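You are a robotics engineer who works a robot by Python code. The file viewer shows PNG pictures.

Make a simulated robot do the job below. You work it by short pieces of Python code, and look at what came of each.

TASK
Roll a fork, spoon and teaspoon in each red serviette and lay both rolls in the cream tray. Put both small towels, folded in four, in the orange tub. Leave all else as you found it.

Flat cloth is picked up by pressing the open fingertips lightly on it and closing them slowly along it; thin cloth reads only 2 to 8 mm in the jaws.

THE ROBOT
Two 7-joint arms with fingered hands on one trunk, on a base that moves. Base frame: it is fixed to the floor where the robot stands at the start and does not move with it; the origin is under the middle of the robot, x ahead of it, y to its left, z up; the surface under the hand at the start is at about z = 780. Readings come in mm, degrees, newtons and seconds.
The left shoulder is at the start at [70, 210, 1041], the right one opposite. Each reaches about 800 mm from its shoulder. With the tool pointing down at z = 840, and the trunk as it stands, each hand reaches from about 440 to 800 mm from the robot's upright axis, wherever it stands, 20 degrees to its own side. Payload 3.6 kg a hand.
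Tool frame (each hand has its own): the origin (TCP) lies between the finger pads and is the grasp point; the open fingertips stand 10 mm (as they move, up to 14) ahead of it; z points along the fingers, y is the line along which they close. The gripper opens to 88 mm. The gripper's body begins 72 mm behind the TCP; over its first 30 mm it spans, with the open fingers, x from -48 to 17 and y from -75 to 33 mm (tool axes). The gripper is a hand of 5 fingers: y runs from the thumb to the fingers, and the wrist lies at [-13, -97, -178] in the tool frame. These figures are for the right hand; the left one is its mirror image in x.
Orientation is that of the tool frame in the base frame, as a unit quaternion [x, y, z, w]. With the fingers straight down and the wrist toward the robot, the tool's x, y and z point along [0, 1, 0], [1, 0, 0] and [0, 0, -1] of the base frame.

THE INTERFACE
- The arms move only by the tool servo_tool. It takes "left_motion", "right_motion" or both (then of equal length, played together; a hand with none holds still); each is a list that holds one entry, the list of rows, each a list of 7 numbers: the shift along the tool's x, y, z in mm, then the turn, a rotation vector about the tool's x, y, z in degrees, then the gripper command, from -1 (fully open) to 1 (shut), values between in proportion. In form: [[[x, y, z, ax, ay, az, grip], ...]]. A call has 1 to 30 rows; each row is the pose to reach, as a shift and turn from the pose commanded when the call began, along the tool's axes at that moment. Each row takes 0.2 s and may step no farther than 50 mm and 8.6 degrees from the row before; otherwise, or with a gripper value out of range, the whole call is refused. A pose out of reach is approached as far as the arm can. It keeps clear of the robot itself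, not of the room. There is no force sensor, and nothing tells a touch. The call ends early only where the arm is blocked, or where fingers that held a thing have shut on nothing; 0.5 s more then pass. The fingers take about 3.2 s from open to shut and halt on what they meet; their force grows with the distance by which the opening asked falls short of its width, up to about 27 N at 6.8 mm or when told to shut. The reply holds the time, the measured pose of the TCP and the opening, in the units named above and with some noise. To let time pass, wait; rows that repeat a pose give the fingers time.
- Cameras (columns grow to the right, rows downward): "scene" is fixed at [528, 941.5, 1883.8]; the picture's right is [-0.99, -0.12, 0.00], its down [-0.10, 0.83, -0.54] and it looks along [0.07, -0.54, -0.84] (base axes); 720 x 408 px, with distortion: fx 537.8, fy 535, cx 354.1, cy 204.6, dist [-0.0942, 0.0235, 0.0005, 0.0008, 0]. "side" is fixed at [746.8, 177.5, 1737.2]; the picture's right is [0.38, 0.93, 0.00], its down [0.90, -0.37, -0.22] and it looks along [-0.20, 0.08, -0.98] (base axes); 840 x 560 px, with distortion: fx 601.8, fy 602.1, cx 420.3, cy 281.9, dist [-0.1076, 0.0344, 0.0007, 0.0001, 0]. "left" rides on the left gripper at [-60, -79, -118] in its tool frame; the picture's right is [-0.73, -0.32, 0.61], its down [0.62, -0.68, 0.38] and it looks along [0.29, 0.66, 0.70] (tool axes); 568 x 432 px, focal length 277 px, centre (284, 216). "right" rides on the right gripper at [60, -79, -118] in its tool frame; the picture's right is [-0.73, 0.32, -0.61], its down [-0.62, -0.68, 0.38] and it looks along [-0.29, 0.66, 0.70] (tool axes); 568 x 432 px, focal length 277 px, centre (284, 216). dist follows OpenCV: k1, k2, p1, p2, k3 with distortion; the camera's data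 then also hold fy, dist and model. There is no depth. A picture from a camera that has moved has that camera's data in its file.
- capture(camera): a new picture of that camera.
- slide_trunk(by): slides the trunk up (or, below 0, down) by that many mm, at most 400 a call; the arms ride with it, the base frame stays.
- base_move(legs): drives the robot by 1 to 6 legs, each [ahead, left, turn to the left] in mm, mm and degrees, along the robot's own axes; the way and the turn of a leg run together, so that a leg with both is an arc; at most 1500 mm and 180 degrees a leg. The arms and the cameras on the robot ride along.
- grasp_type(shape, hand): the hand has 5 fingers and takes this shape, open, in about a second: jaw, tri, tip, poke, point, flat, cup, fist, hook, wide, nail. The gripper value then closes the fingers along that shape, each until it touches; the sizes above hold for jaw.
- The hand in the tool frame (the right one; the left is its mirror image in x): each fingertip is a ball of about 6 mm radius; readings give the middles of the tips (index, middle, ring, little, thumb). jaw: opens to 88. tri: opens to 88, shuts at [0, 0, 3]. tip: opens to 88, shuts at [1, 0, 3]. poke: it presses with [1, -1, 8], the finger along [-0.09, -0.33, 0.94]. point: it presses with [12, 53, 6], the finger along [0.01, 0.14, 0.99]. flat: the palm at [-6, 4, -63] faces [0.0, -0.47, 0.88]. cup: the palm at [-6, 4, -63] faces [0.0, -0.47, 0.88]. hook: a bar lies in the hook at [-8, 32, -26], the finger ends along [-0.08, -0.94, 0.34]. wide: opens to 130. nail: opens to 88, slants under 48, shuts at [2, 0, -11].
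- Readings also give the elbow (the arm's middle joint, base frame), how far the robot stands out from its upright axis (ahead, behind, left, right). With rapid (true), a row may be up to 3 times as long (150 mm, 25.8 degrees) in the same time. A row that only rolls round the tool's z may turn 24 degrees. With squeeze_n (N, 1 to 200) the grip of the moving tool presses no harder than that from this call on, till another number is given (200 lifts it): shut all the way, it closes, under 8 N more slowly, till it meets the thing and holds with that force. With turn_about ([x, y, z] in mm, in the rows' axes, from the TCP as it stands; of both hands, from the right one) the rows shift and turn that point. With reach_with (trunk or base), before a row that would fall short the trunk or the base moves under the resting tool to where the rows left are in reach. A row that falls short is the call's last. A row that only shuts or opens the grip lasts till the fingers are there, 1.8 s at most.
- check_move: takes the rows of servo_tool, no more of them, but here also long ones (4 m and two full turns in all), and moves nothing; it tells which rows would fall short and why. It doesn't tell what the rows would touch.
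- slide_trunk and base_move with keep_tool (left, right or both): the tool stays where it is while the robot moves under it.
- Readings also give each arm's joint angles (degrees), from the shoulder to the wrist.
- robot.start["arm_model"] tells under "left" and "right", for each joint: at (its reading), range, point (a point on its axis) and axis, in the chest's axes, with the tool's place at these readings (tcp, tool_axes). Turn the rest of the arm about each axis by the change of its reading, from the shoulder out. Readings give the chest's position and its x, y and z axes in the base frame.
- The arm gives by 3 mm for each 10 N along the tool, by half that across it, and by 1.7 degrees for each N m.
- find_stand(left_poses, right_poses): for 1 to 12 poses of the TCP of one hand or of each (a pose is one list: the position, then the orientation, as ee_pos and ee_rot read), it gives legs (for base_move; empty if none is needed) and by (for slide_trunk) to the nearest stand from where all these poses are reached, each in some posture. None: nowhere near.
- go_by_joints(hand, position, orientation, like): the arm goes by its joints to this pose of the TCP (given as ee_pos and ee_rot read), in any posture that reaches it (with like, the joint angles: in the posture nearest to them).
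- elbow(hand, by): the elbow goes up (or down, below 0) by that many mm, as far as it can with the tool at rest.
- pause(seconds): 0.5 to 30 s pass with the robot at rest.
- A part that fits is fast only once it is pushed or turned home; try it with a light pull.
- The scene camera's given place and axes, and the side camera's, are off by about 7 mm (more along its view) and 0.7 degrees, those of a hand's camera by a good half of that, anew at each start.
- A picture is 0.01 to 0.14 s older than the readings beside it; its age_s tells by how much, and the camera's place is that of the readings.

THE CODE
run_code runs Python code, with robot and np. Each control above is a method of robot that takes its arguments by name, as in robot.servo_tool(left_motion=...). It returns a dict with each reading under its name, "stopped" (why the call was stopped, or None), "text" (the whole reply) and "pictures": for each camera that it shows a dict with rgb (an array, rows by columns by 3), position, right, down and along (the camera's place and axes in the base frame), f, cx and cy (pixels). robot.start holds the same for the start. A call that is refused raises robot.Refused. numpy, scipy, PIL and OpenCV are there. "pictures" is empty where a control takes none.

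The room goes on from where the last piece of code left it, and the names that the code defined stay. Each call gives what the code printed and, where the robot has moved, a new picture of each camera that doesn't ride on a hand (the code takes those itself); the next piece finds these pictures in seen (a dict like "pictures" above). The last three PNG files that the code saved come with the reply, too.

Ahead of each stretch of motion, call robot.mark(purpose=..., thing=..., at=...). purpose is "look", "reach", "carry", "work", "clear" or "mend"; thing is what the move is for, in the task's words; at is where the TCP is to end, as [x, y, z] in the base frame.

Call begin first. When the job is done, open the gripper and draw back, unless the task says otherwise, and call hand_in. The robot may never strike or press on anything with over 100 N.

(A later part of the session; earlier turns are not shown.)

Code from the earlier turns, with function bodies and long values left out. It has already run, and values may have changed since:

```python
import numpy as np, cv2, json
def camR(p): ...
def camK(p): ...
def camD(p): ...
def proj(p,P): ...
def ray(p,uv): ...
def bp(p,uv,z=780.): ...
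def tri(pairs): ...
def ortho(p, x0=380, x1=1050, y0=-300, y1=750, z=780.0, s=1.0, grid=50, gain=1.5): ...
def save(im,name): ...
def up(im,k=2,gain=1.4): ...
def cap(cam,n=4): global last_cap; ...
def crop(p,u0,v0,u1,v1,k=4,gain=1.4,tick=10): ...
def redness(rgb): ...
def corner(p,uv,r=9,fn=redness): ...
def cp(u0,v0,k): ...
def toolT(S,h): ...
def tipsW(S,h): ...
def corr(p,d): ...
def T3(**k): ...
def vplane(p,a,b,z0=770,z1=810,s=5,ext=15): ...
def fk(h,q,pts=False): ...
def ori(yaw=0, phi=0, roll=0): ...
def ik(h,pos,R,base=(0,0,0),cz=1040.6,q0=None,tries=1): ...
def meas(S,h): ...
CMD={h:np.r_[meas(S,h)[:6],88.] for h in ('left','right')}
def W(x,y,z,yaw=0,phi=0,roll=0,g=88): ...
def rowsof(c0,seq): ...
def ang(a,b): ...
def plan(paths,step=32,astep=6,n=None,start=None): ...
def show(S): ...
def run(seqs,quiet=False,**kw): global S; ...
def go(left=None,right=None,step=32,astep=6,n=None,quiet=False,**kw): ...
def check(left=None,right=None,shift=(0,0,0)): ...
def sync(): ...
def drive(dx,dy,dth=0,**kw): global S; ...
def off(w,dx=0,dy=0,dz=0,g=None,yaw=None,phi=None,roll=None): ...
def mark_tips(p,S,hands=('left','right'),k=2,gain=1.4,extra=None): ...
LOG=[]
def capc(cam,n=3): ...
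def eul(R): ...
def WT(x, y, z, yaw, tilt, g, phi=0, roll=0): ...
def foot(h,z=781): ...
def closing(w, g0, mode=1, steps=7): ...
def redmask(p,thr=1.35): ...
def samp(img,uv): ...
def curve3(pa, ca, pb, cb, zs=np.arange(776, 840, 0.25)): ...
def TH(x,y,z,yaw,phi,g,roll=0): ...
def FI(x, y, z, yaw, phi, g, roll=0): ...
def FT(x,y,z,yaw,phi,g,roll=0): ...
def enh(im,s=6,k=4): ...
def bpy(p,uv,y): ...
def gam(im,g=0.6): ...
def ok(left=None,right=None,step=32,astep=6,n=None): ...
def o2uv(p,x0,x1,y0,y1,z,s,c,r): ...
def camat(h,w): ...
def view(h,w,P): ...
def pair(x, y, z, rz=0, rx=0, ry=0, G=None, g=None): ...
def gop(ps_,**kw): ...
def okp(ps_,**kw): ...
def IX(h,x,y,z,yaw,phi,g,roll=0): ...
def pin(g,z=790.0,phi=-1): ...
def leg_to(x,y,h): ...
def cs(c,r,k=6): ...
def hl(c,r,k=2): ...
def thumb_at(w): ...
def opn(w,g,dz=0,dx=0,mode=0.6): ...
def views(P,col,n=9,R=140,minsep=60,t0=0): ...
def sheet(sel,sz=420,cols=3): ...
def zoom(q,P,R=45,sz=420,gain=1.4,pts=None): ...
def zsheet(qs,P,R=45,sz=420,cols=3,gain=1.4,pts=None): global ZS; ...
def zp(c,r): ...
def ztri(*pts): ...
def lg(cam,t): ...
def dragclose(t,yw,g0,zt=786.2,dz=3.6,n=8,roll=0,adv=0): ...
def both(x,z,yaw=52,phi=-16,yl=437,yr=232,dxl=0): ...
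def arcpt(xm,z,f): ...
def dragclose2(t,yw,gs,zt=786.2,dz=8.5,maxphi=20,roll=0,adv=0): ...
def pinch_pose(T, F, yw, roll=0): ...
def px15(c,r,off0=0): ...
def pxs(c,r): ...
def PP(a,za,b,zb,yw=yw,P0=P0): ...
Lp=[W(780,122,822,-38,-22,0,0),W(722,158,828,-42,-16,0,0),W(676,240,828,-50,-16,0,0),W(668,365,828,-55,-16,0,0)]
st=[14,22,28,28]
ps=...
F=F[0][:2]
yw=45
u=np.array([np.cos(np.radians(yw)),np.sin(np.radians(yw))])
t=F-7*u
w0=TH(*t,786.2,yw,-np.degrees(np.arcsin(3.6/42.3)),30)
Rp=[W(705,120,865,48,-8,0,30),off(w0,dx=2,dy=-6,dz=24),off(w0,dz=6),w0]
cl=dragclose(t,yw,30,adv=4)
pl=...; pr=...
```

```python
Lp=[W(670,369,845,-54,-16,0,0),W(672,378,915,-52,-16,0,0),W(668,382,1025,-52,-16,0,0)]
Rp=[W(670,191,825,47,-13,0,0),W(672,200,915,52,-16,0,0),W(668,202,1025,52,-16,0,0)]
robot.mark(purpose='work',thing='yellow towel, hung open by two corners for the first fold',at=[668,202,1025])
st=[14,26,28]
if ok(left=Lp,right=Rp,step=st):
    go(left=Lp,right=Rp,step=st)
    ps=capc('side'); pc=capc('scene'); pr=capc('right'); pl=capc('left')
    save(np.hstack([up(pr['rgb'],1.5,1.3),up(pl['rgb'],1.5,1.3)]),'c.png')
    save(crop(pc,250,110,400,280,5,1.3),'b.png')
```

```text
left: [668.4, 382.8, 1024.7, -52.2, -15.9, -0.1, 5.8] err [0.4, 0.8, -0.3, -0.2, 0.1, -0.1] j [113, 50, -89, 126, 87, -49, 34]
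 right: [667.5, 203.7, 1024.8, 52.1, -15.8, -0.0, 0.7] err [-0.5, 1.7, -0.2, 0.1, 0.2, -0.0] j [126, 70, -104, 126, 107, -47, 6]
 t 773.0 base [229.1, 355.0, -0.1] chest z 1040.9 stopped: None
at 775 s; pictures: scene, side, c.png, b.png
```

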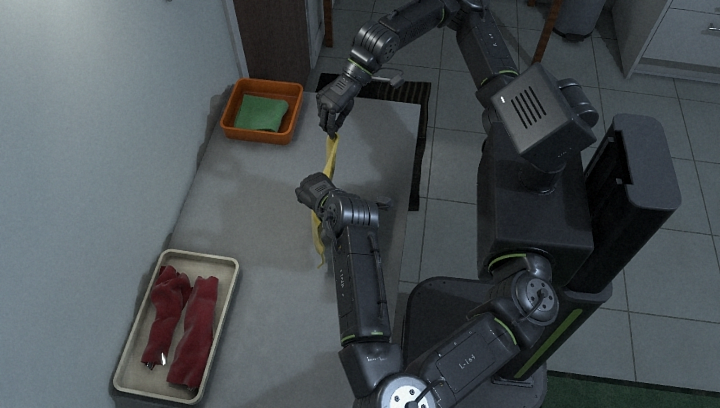

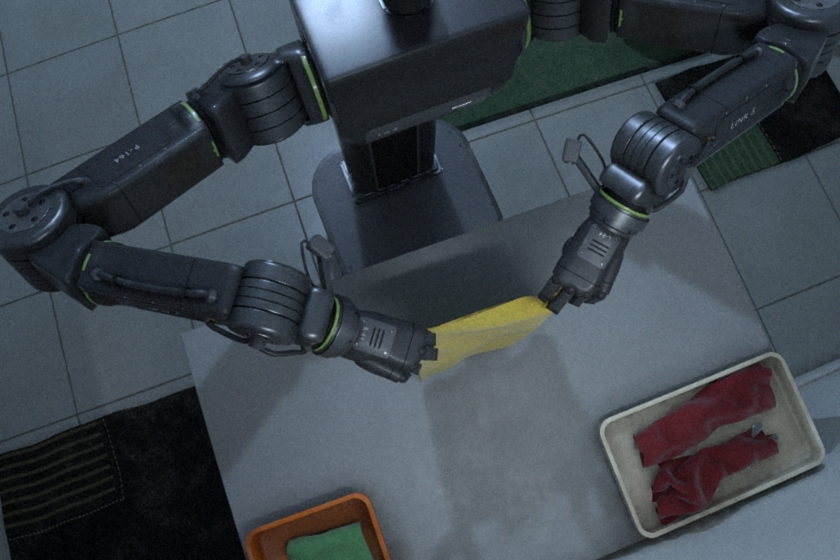

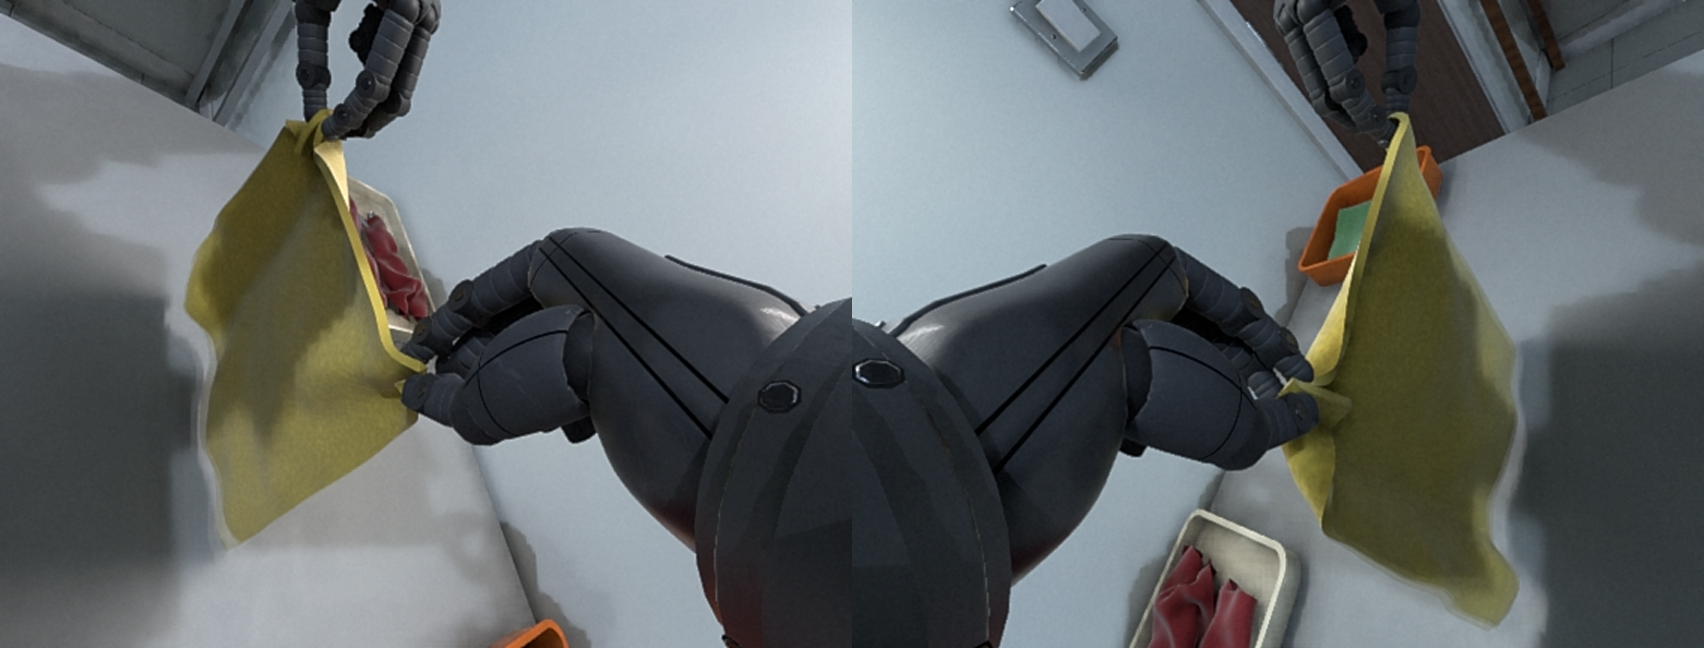

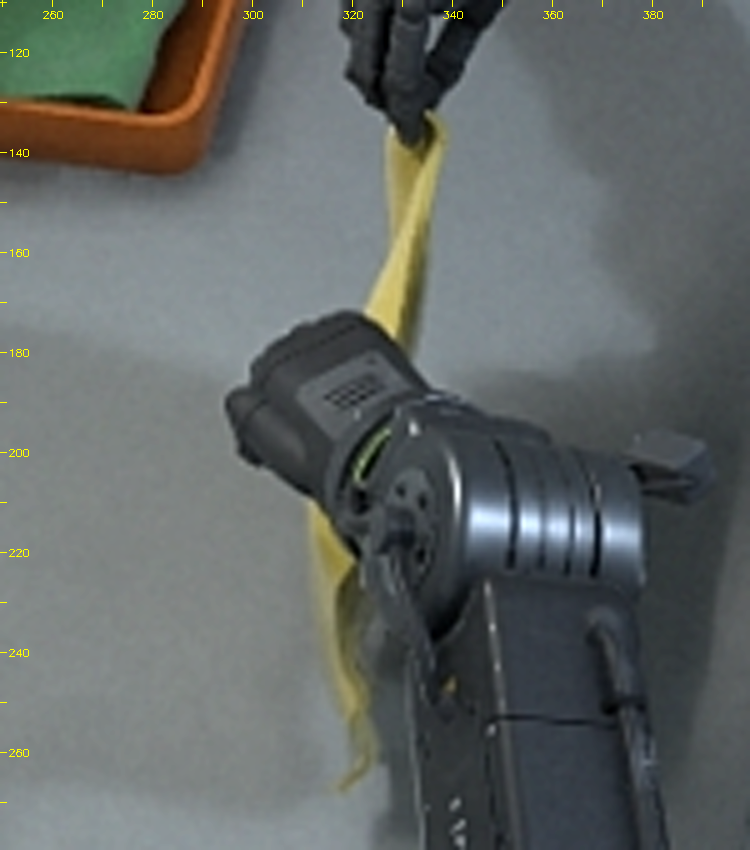

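```python
ps=capc('side',2); pc=capc('scene',2); pr=capc('right',2); pl=capc('left',2)
print(last_cap['time_s'],last_cap['left_grip_width'],last_cap['right_grip_width'])
save(np.hstack([up(pr['rgb'],1.5,1.5),up(pl['rgb'],1.5,1.5)]),'c.png')
save(np.vstack([zsheet([pr,pl],CMD['right'][:3],R=40,sz=520,cols=2,gain=1.7),zsheet([pr,pl],CMD['left'][:3],R=40,sz=520,cols=2,gain=1.7)]),'b.png')
```

```text
Traceback (most recent call last):
  File "code296", line 2, in <module>
    print(last_cap['time_s'],last_cap['left_grip_width'],last_cap['right_grip_width'])
          ~~~~~~~~^^^^^^^^^^
KeyError: 'time_s'
at 778 s; pictures: none, as the robot has not moved
```

```python
save(np.hstack([up(pr['rgb'],1.5,1.5),up(pl['rgb'],1.5,1.5)]),'c.png')
save(np.vstack([zsheet([pr,pl],CMD['right'][:3],R=40,sz=520,cols=2,gain=1.7),zsheet([pr,pl],CMD['left'][:3],R=40,sz=520,cols=2,gain=1.7)]),'b.png')
```

```text
at 778 s; pictures: c.png, b.png
```

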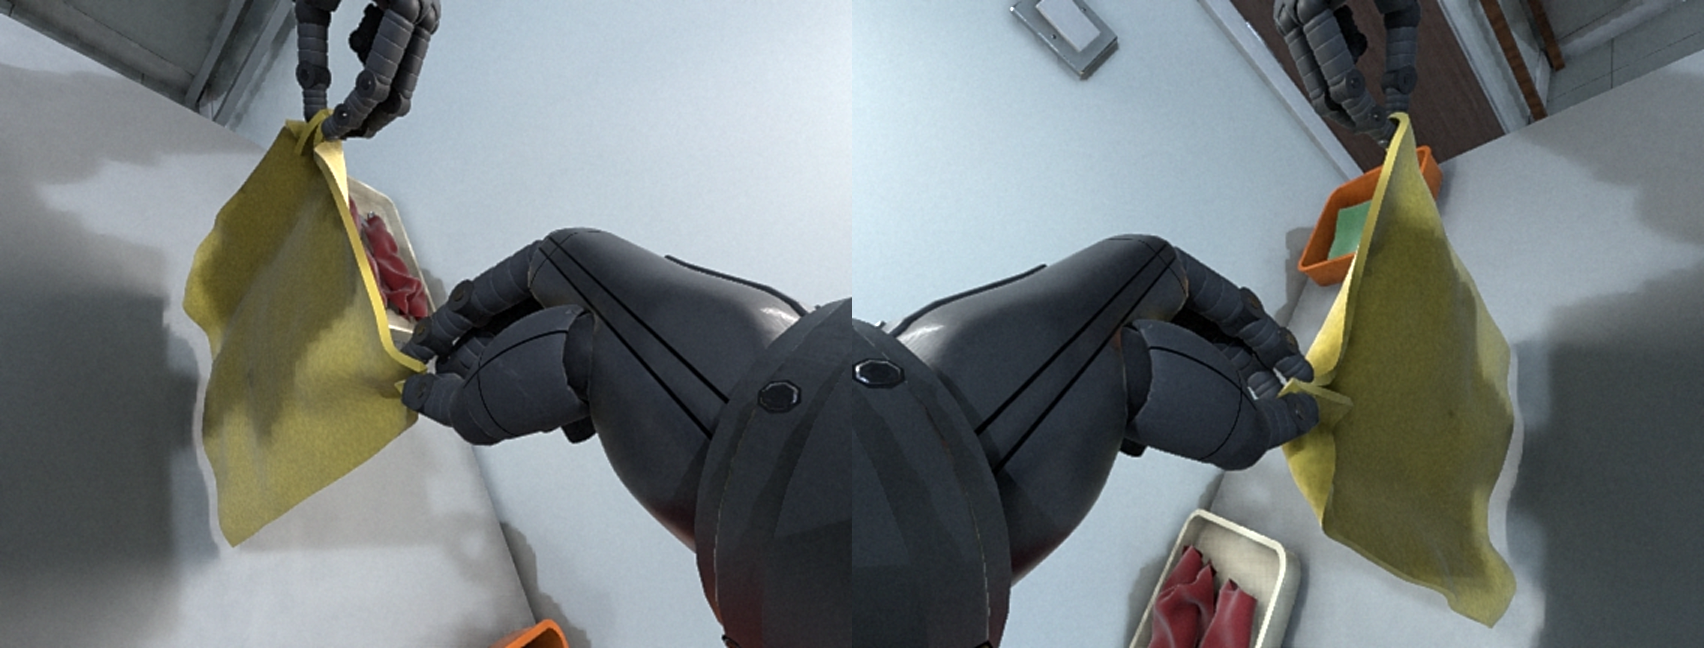

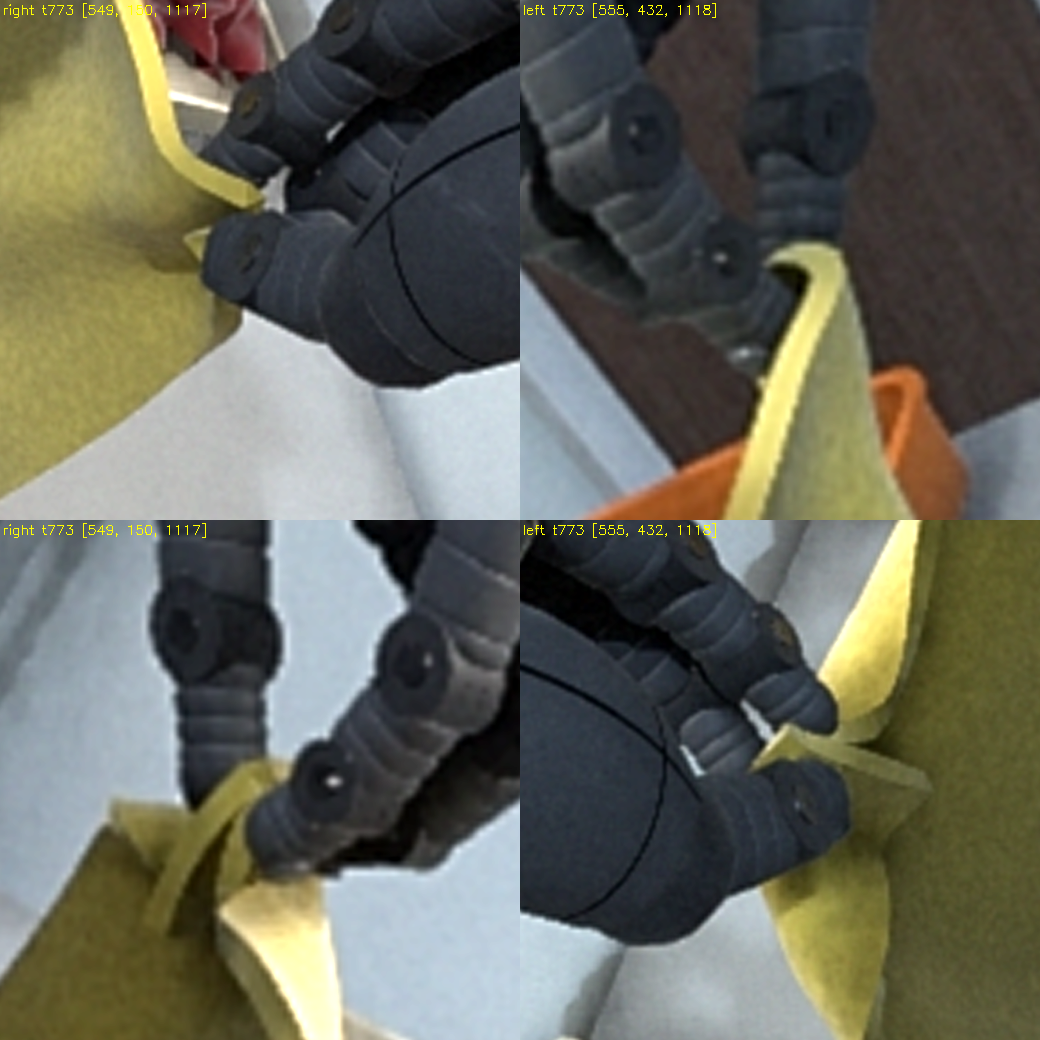

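```python
print('G',tri([(pr,px15(233,547)),(pl,px15(1510,368,852))]))
print('H',tri([(pr,px15(197,250)),(pl,px15(1493,628,852))]), tri([(pr,px15(185,303)),(pl,px15(1515,585,852))]))
print('H2',tri([(pc,(317.5,267.5)),(pl,px15(1493,628,852))]))
print('side bend',tri([(pr,px15(218,212)),(pl,px15(1325,530,852))]))
print('E tip',tri([(pr,px15(299,153)),(pl,px15(1352,404,852))]))
```

```text
G (array([708.53378864, 207.20126857, 758.04302424]), [np.float64(5.533909242441759), np.float64(5.533909242441596)])
H (array([663.68824426, 421.92589056, 852.38738543]), [np.float64(2.248922720995054), np.float64(2.2489227209949845)]) (array([667.50921841, 394.92897977, 814.87198552]), [np.float64(1.420474966106679), np.float64(1.4204749661068912)])
H2 (array([680.98873638, 419.87495494, 805.1923236 ]), [np.float64(0.8369899135374071), np.float64(0.8369899135374745)])
side bend (array([676.87161629, 406.14499753, 933.91697509]), [np.float64(29.224362987777468), np.float64(29.224362987777273)])
E tip (array([ 661.8613239 ,  370.38280304, 1000.60948101]), [np.float64(1.0945940864205297), np.float64(1.0945940864205113)])
at 778 s; pictures: none, as the robot has not moved
```

```python
pts=[(669,1003),(698,984),(744,944),(792,892)]
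Lp=[W(x,381,z,-52,-16,0,0) for x,z in pts]; Rp=[W(x,203,z,52,-16,0,0) for x,z in pts]
robot.mark(purpose='work',thing='yellow towel, first fold',at=[792,203,892])
st=[12,14,20,20]
if ok(left=Lp,right=Rp,step=st):
    go(left=Lp,right=Rp,step=st)
    ps=capc('side'); pc=capc('scene'); pr=capc('right'); pl=capc('left')
    save(np.hstack([up(pr['rgb'],1.5,1.3),up(pl['rgb'],1.5,1.3)]),'c.png')
    save(np.hstack([ortho(ps,620,900,140,460,785,2.6,grid=20,gain=1.3),ortho(pc,620,900,140,460,785,2.6,grid=20,gain=1.2)]),'b.png')
```

```text
left: [793.0, 382.0, 891.9, -52.2, -15.9, -0.1, 5.8] err [1.0, 1.0, -0.1, -0.2, 0.1, -0.1] j [95, 41, -97, 102, 81, -33, 16]
 right: [791.8, 204.7, 891.7, 52.1, -15.8, 0.1, 0.7] err [-0.2, 1.7, -0.3, 0.1, 0.2, 0.1] j [104, 56, -108, 103, 107, -29, -14]
 t 780.6 base [229.1, 355.0, -0.1] chest z 1040.4 stopped: None
at 781 s; pictures: scene, side, c.png, b.png
```

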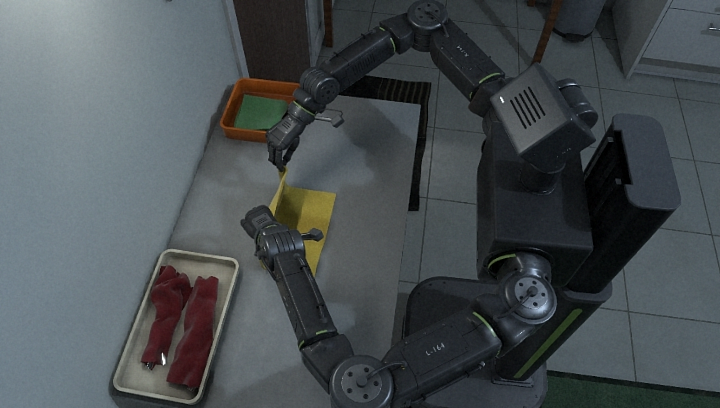

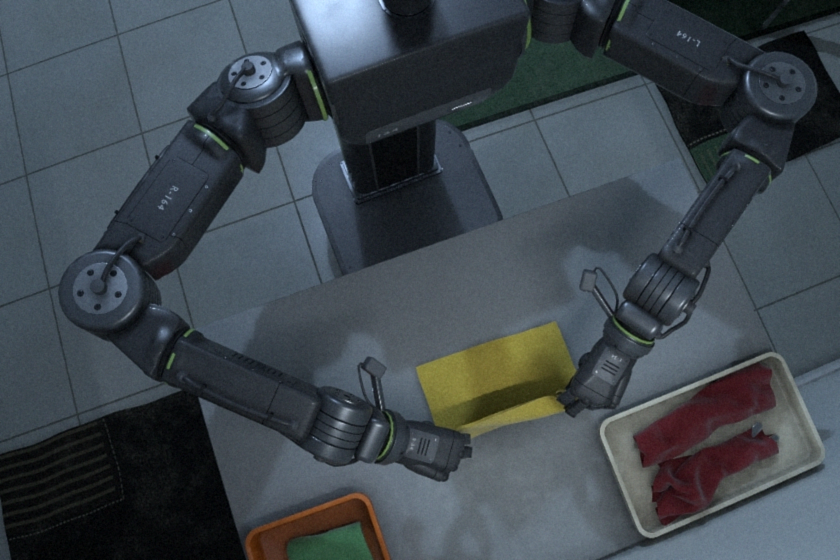

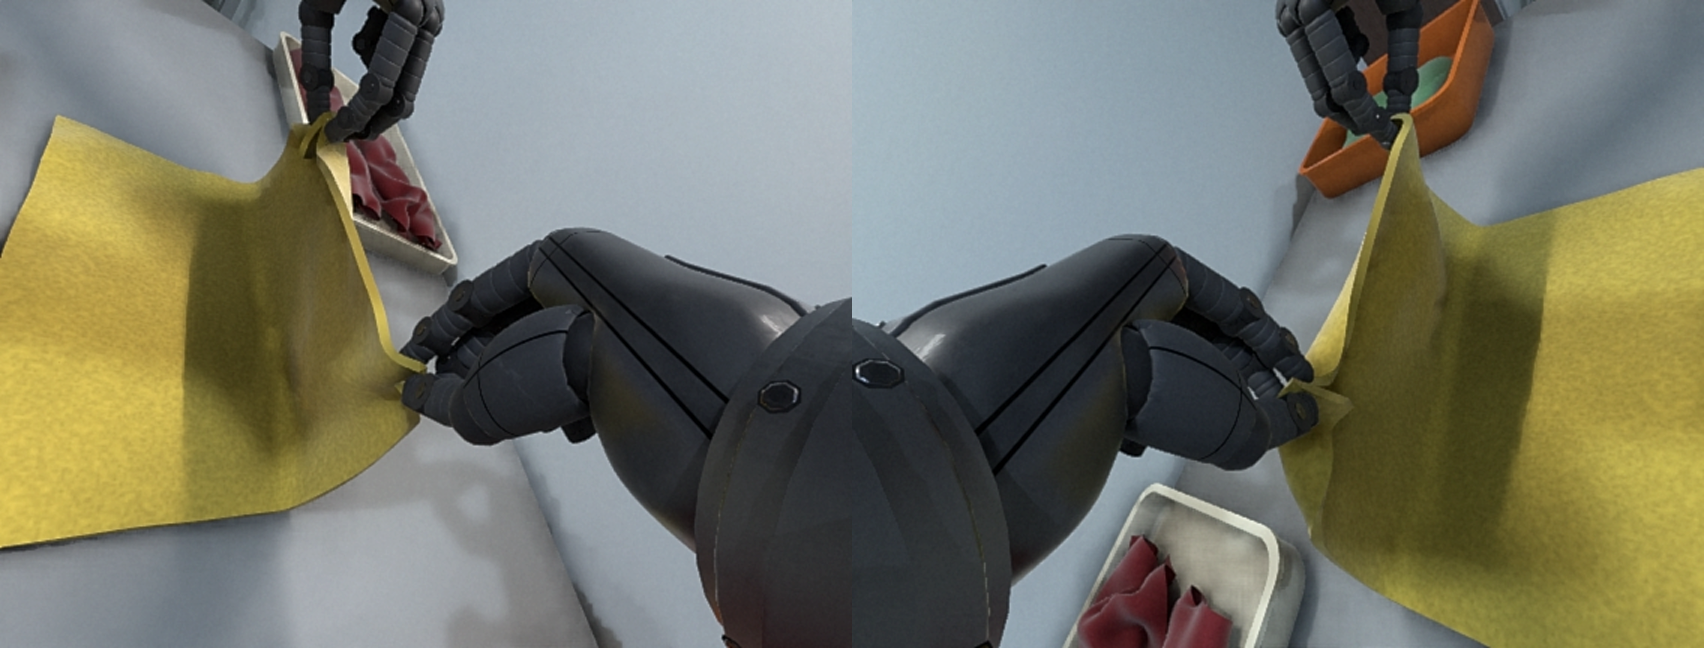

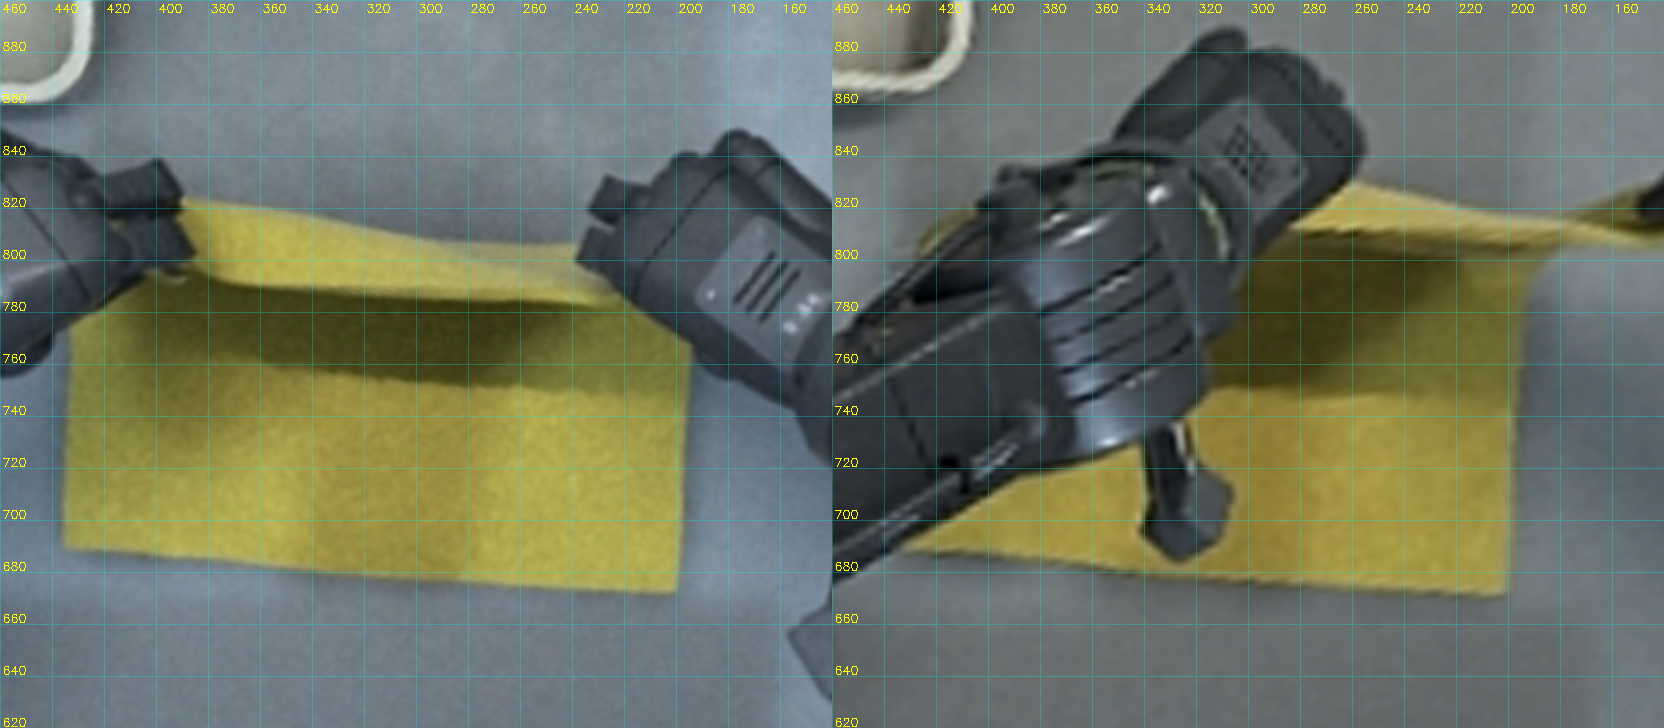

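```python
Lp=[W(766,390,884,-56,-15,0,0),W(730,400,864,-63,-12,0,0),W(706,407,836,-70,-5,0,0),W(697,406,816,-72,2,0,0),W(695,394,802,-72,4,0,0)]
Rp=[W(758,212,884,52,-15,0,0),W(722,222,864,52,-14,0,0),W(698,229,836,52,-13,0,0),W(690,228,816,52,-12,0,0),W(687.5,215,803,52,-10,0,0)]
st=[20,20,16,11,7]
if ok(left=Lp,right=Rp,step=st):
    go(left=Lp,right=Rp,step=st)
    ps=capc('side'); pc=capc('scene'); pr=capc('right'); pl=capc('left')
    save(np.vstack([zsheet([pr,pl],CMD['right'][:3],R=50,sz=520,cols=2,gain=1.4),zsheet([pr,pl],CMD['left'][:3]+[0,10,0],R=50,sz=520,cols=2,gain=1.4)]),'c.png')
    save(np.hstack([ortho(ps,620,900,140,460,788,2.6,grid=20,gain=1.3),ortho(pc,620,900,140,460,788,2.6,grid=20,gain=1.2)]),'b.png')
```

```text
left: [696.1, 395.1, 801.9, -71.7, 3.9, 0.1, 3.7] err [1.1, 1.1, -0.1, 0.3, -0.1, 0.1] j [94, 40, -106, 109, 90, -44, -3]
 right: [686.9, 216.8, 803.4, 52.1, -10.1, 0.2, 0.5] err [-0.6, 1.8, 0.4, 0.1, -0.1, 0.2] j [101, 62, -120, 124, 66, -25, 22]
 t 783.9 base [229.1, 355.0, -0.1] chest z 1044.5 stopped: None
at 784 s; pictures: scene, side, c.png, b.png
```

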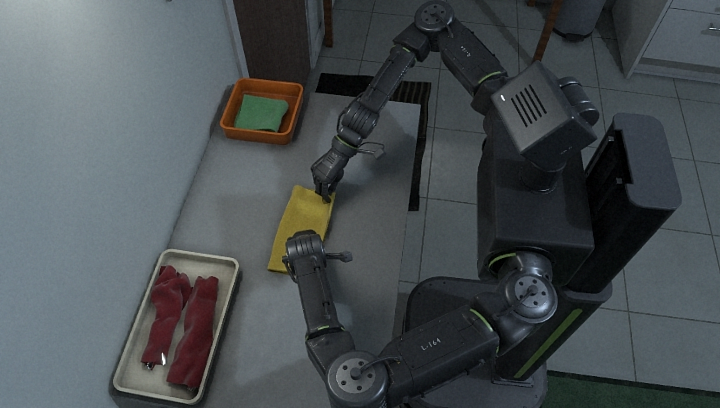

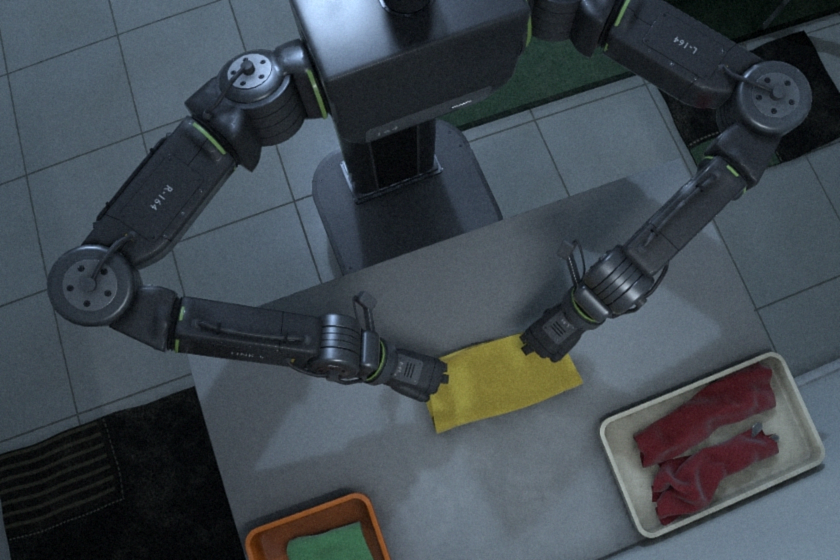

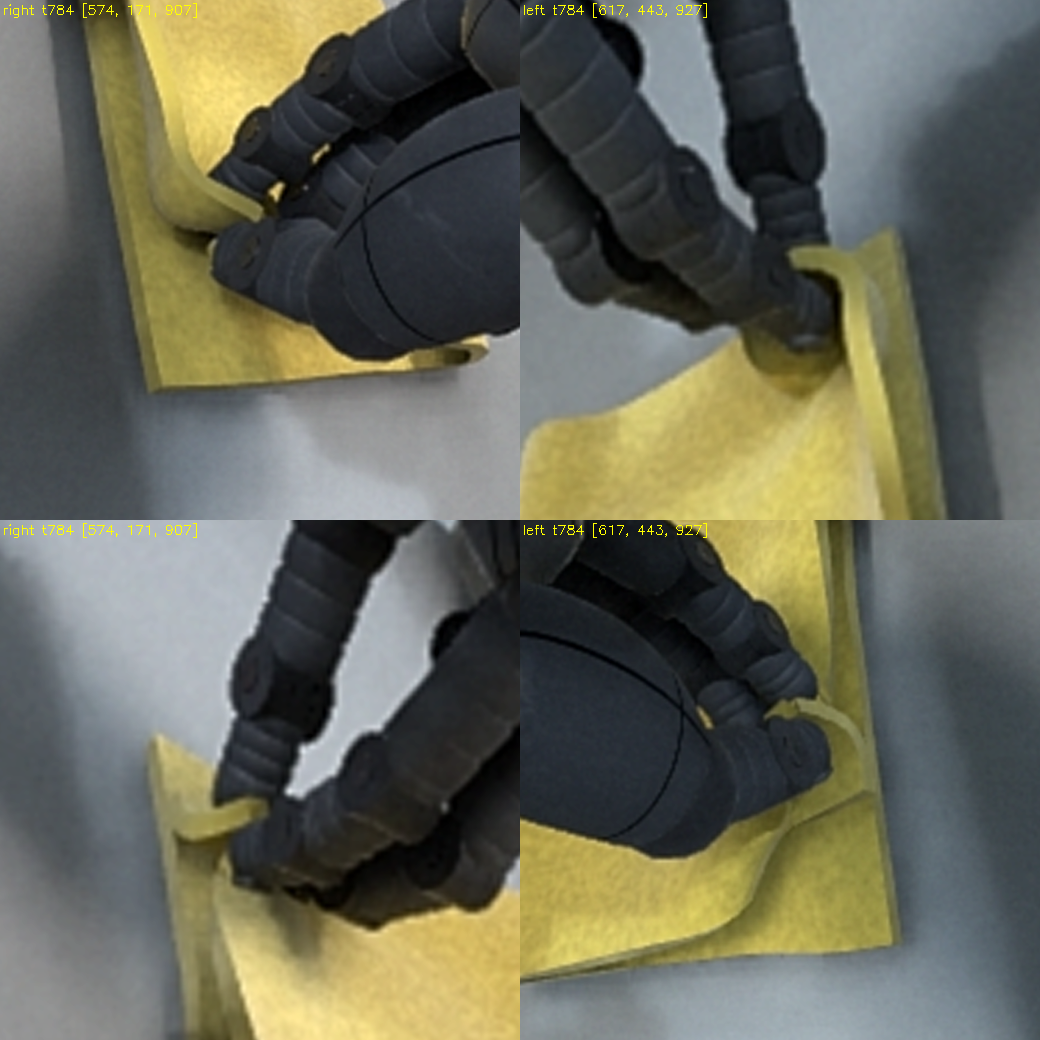

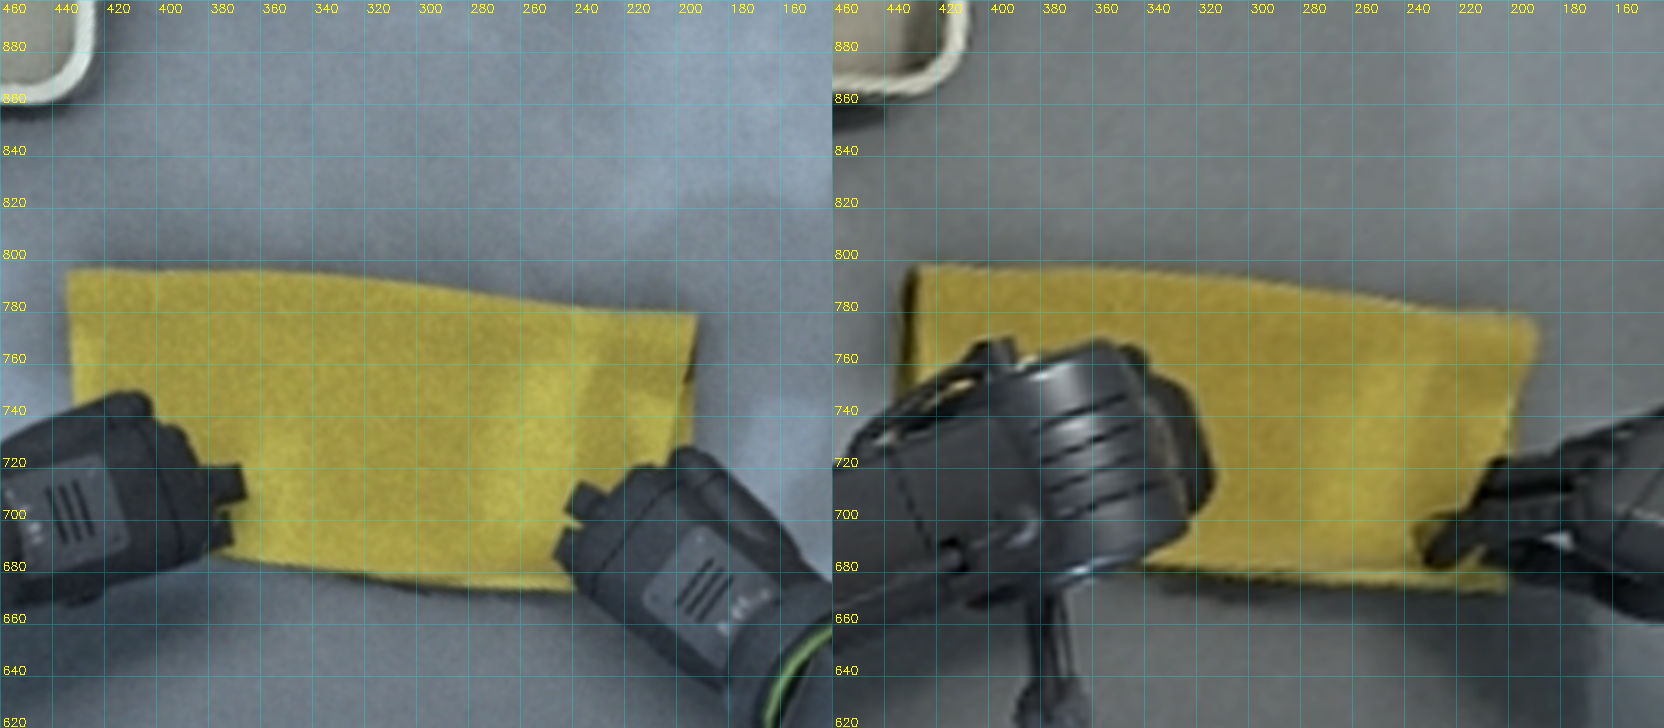

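```python
wl=CMD['left'].copy(); wr=CMD['right'].copy()
robot.mark(purpose='clear',thing='yellow towel folded in half',at=[715,190,850])
Ls=[opn(wl,g,dz,0,1) for g,dz in [(8,0),(16,0),(24,0.5),(32,1),(38,2),(40,8)]]
Rs=[opn(wr,g,dz,0,1) for g,dz in [(6,0),(12,0),(18,0),(24,1),(30,3),(32,9)]]
run({'left':np.array(Ls),'right':np.array(Rs)},quiet=True)
Lp=[off(Ls[-1],dz=24,dy=10),W(690,545,880,-60,-10,0,40)]
Rp=[off(Rs[-1],dz=20,dy=-4,yaw=58),W(722,188,842,86,-12,0,36)]
go(left=Lp,right=Rp,step=[14,30])
ps=capc('side'); pc=capc('scene'); pr=capc('right'); pl=capc('left')
save(np.hstack([up(pr['rgb'],1.5,1.3),up(pl['rgb'],1.5,1.3)]),'c.png')
save(np.hstack([ortho(ps,620,900,140,460,788,2.6,grid=20,gain=1.3),ortho(pc,620,900,140,460,788,2.6,grid=20,gain=1.2)]),'b.png')
```

```text
left: [691.1, 545.4, 880.2, -59.7, -9.8, 0.2, 38.6] err [1.1, 0.4, 0.2, 0.3, 0.2, 0.2] j [97, 74, -98, 119, 106, -43, -21]
 right: [721.3, 189.3, 841.5, 85.7, -12.2, 0.1, 35.9] err [-0.7, 1.3, -0.5, -0.3, -0.2, 0.1] j [94, 58, -103, 98, 135, -51, -66]
 t 788.7 base [229.1, 355.0, -0.1] chest z 1040.7 stopped: None
at 789 s; pictures: scene, side, c.png, b.png
```

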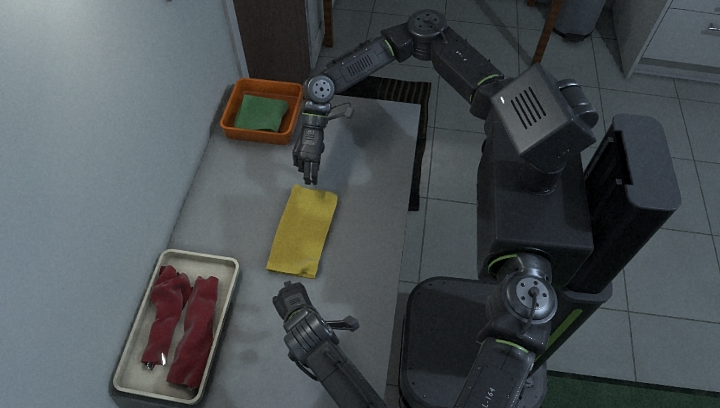

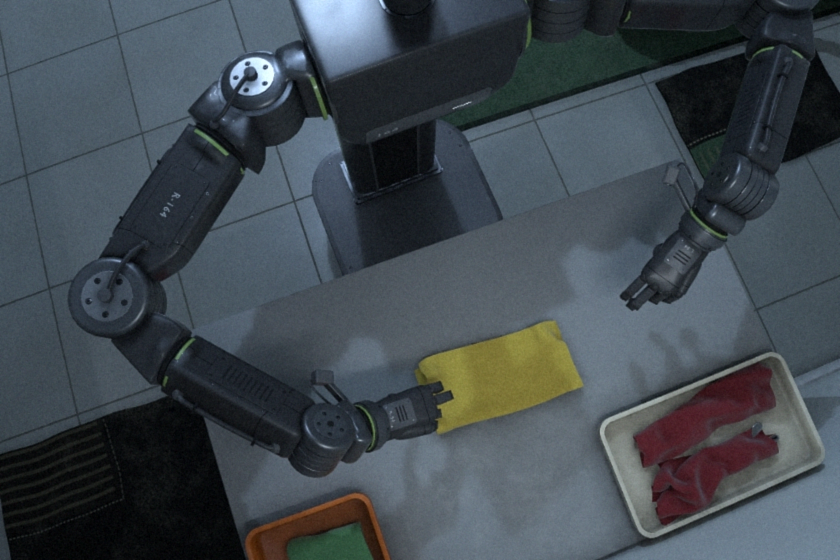

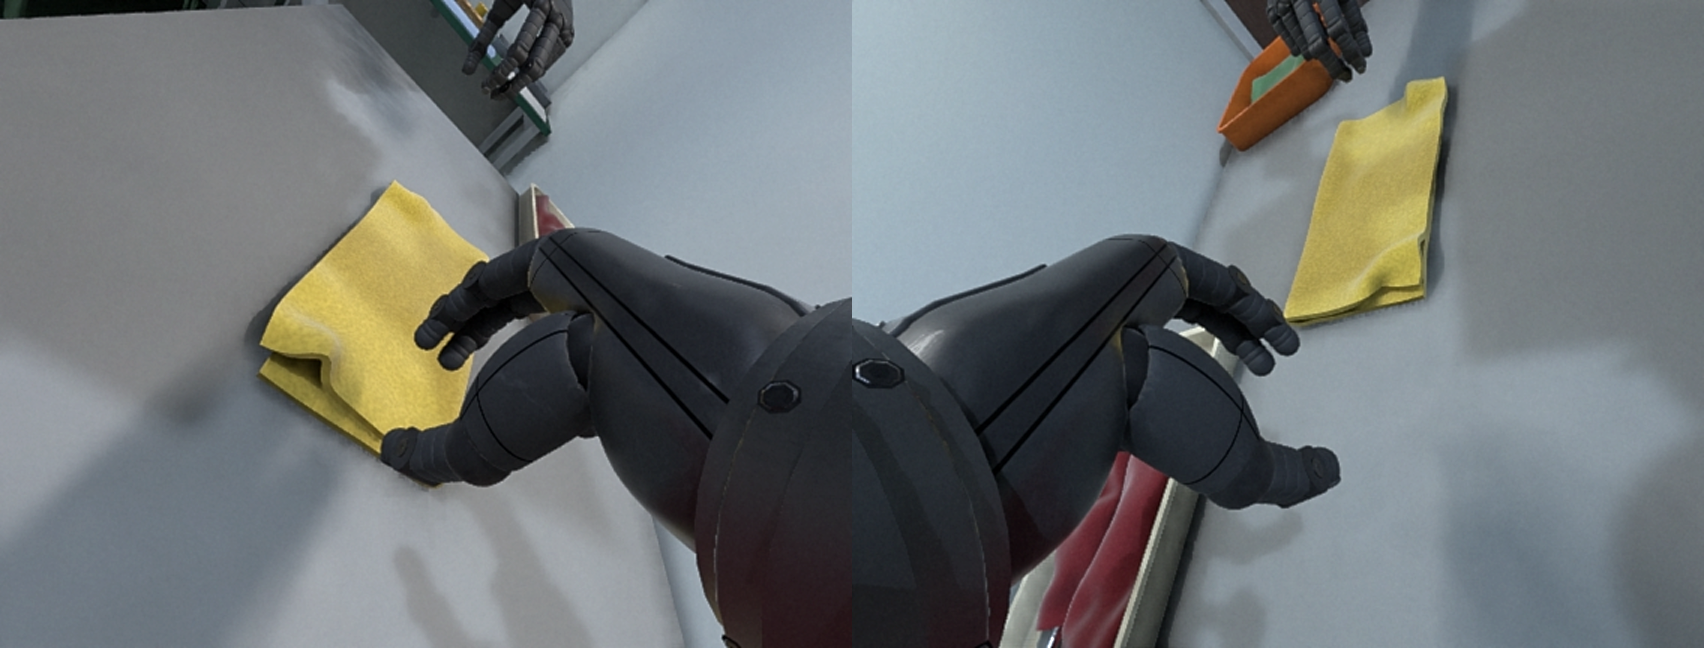

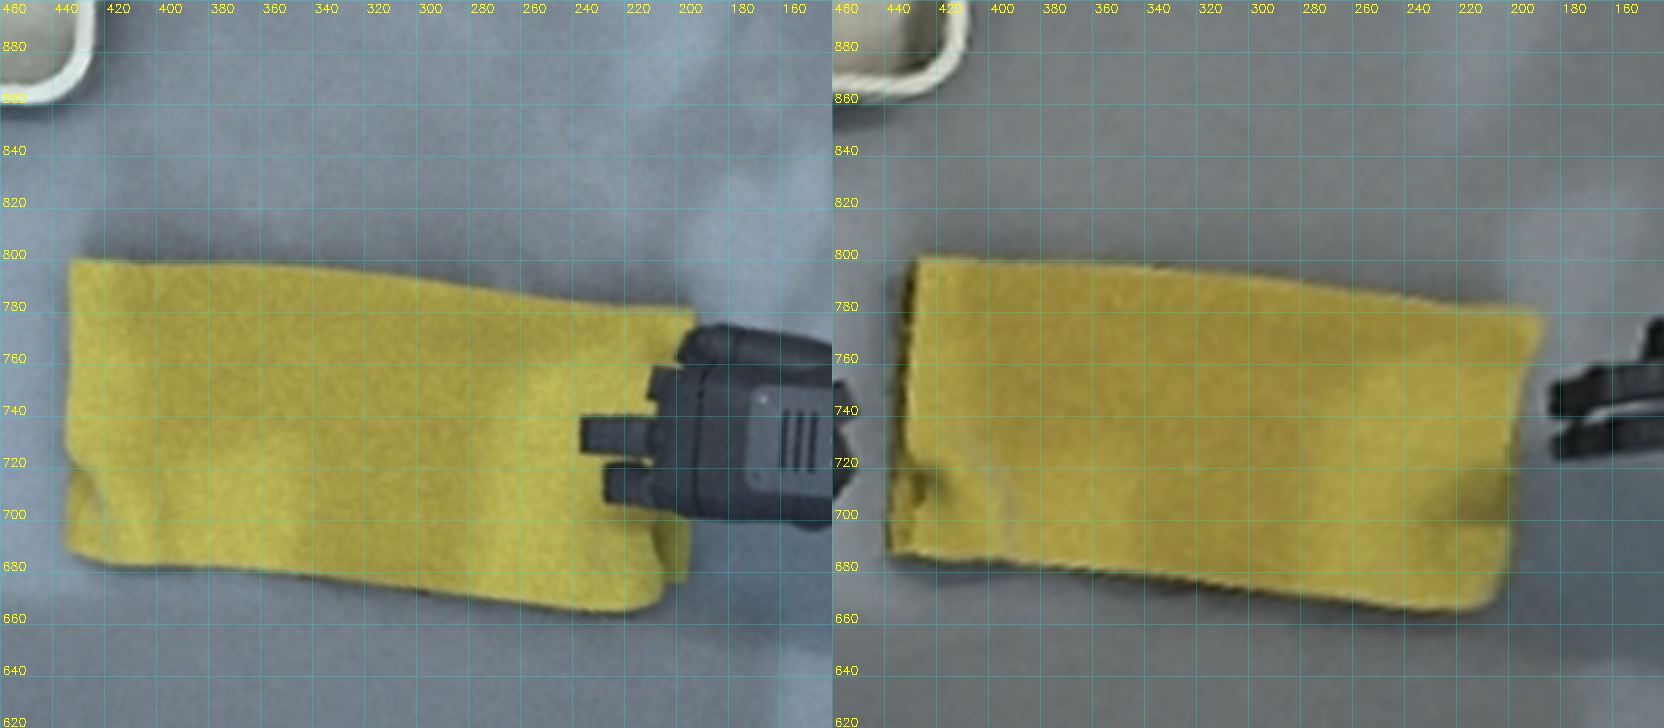

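```python
qs=[q for q in LOG if 705<q['t']<735 and q['cam'] in ('right','left')]
print([(q['cam'],round(q['t'],1),np.round(q['S']['right_ee_pos']).tolist(),q['S']['right_grip_width']) for q in qs])
ims=[]
seen_=set()
for q in qs:
    k=(q['cam'],round(q['t']))
    if k in seen_: continue
    seen_.add(k)
    im,_=zoom(q,np.array(q['S']['right_ee_pos']),70,400,1.4,None); ims.append(im)
while len(ims)%4: ims.append(np.zeros_like(ims[0]))
save(np.vstack([np.hstack(ims[i:i+4]) for i in range(0,len(ims),4)]),'a.png')
save(zsheet([pr,ps],[725,200,790],R=65,sz=640,cols=2),'b.png')
```

```text
[('left', 705.7, [678.0, 253.0, 804.0], 6.8), ('right', 705.7, [678.0, 253.0, 804.0], 6.8), ('left', 711.0, [724.0, 255.0, 829.0], 43.5), ('right', 711.0, [724.0, 255.0, 829.0], 43.5), ('left', 716.2, [723.0, 244.0, 794.0], 11.2), ('right', 716.2, [723.0, 244.0, 794.0], 11.2), ('left', 718.3, [725.0, 258.0, 839.0], 10.9), ('right', 718.3, [725.0, 258.0, 839.0], 10.9), ('left', 721.3, [740.0, 375.0, 862.0], 10.4), ('right', 721.3, [740.0, 375.0, 862.0], 10.4), ('left', 723.4, [746.0, 413.0, 819.0], 10.4), ('right', 723.4, [746.0, 413.0, 819.0], 10.4), ('left', 730.2, [736.0, 345.0, 856.0], 43.0), ('right', 730.2, [736.0, 345.0, 856.0], 43.0), ('left', 734.3, [735.0, 356.0, 796.0], 13.6), ('right', 734.3, [735.0, 356.0, 796.0], 13.6), ('right', 734.3, [735.0, 356.0, 796.0], 13.6), ('left', 734.3, [735.0, 356.0, 796.0], 13.6)]
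at 789 s; pictures: a.png, b.png
```

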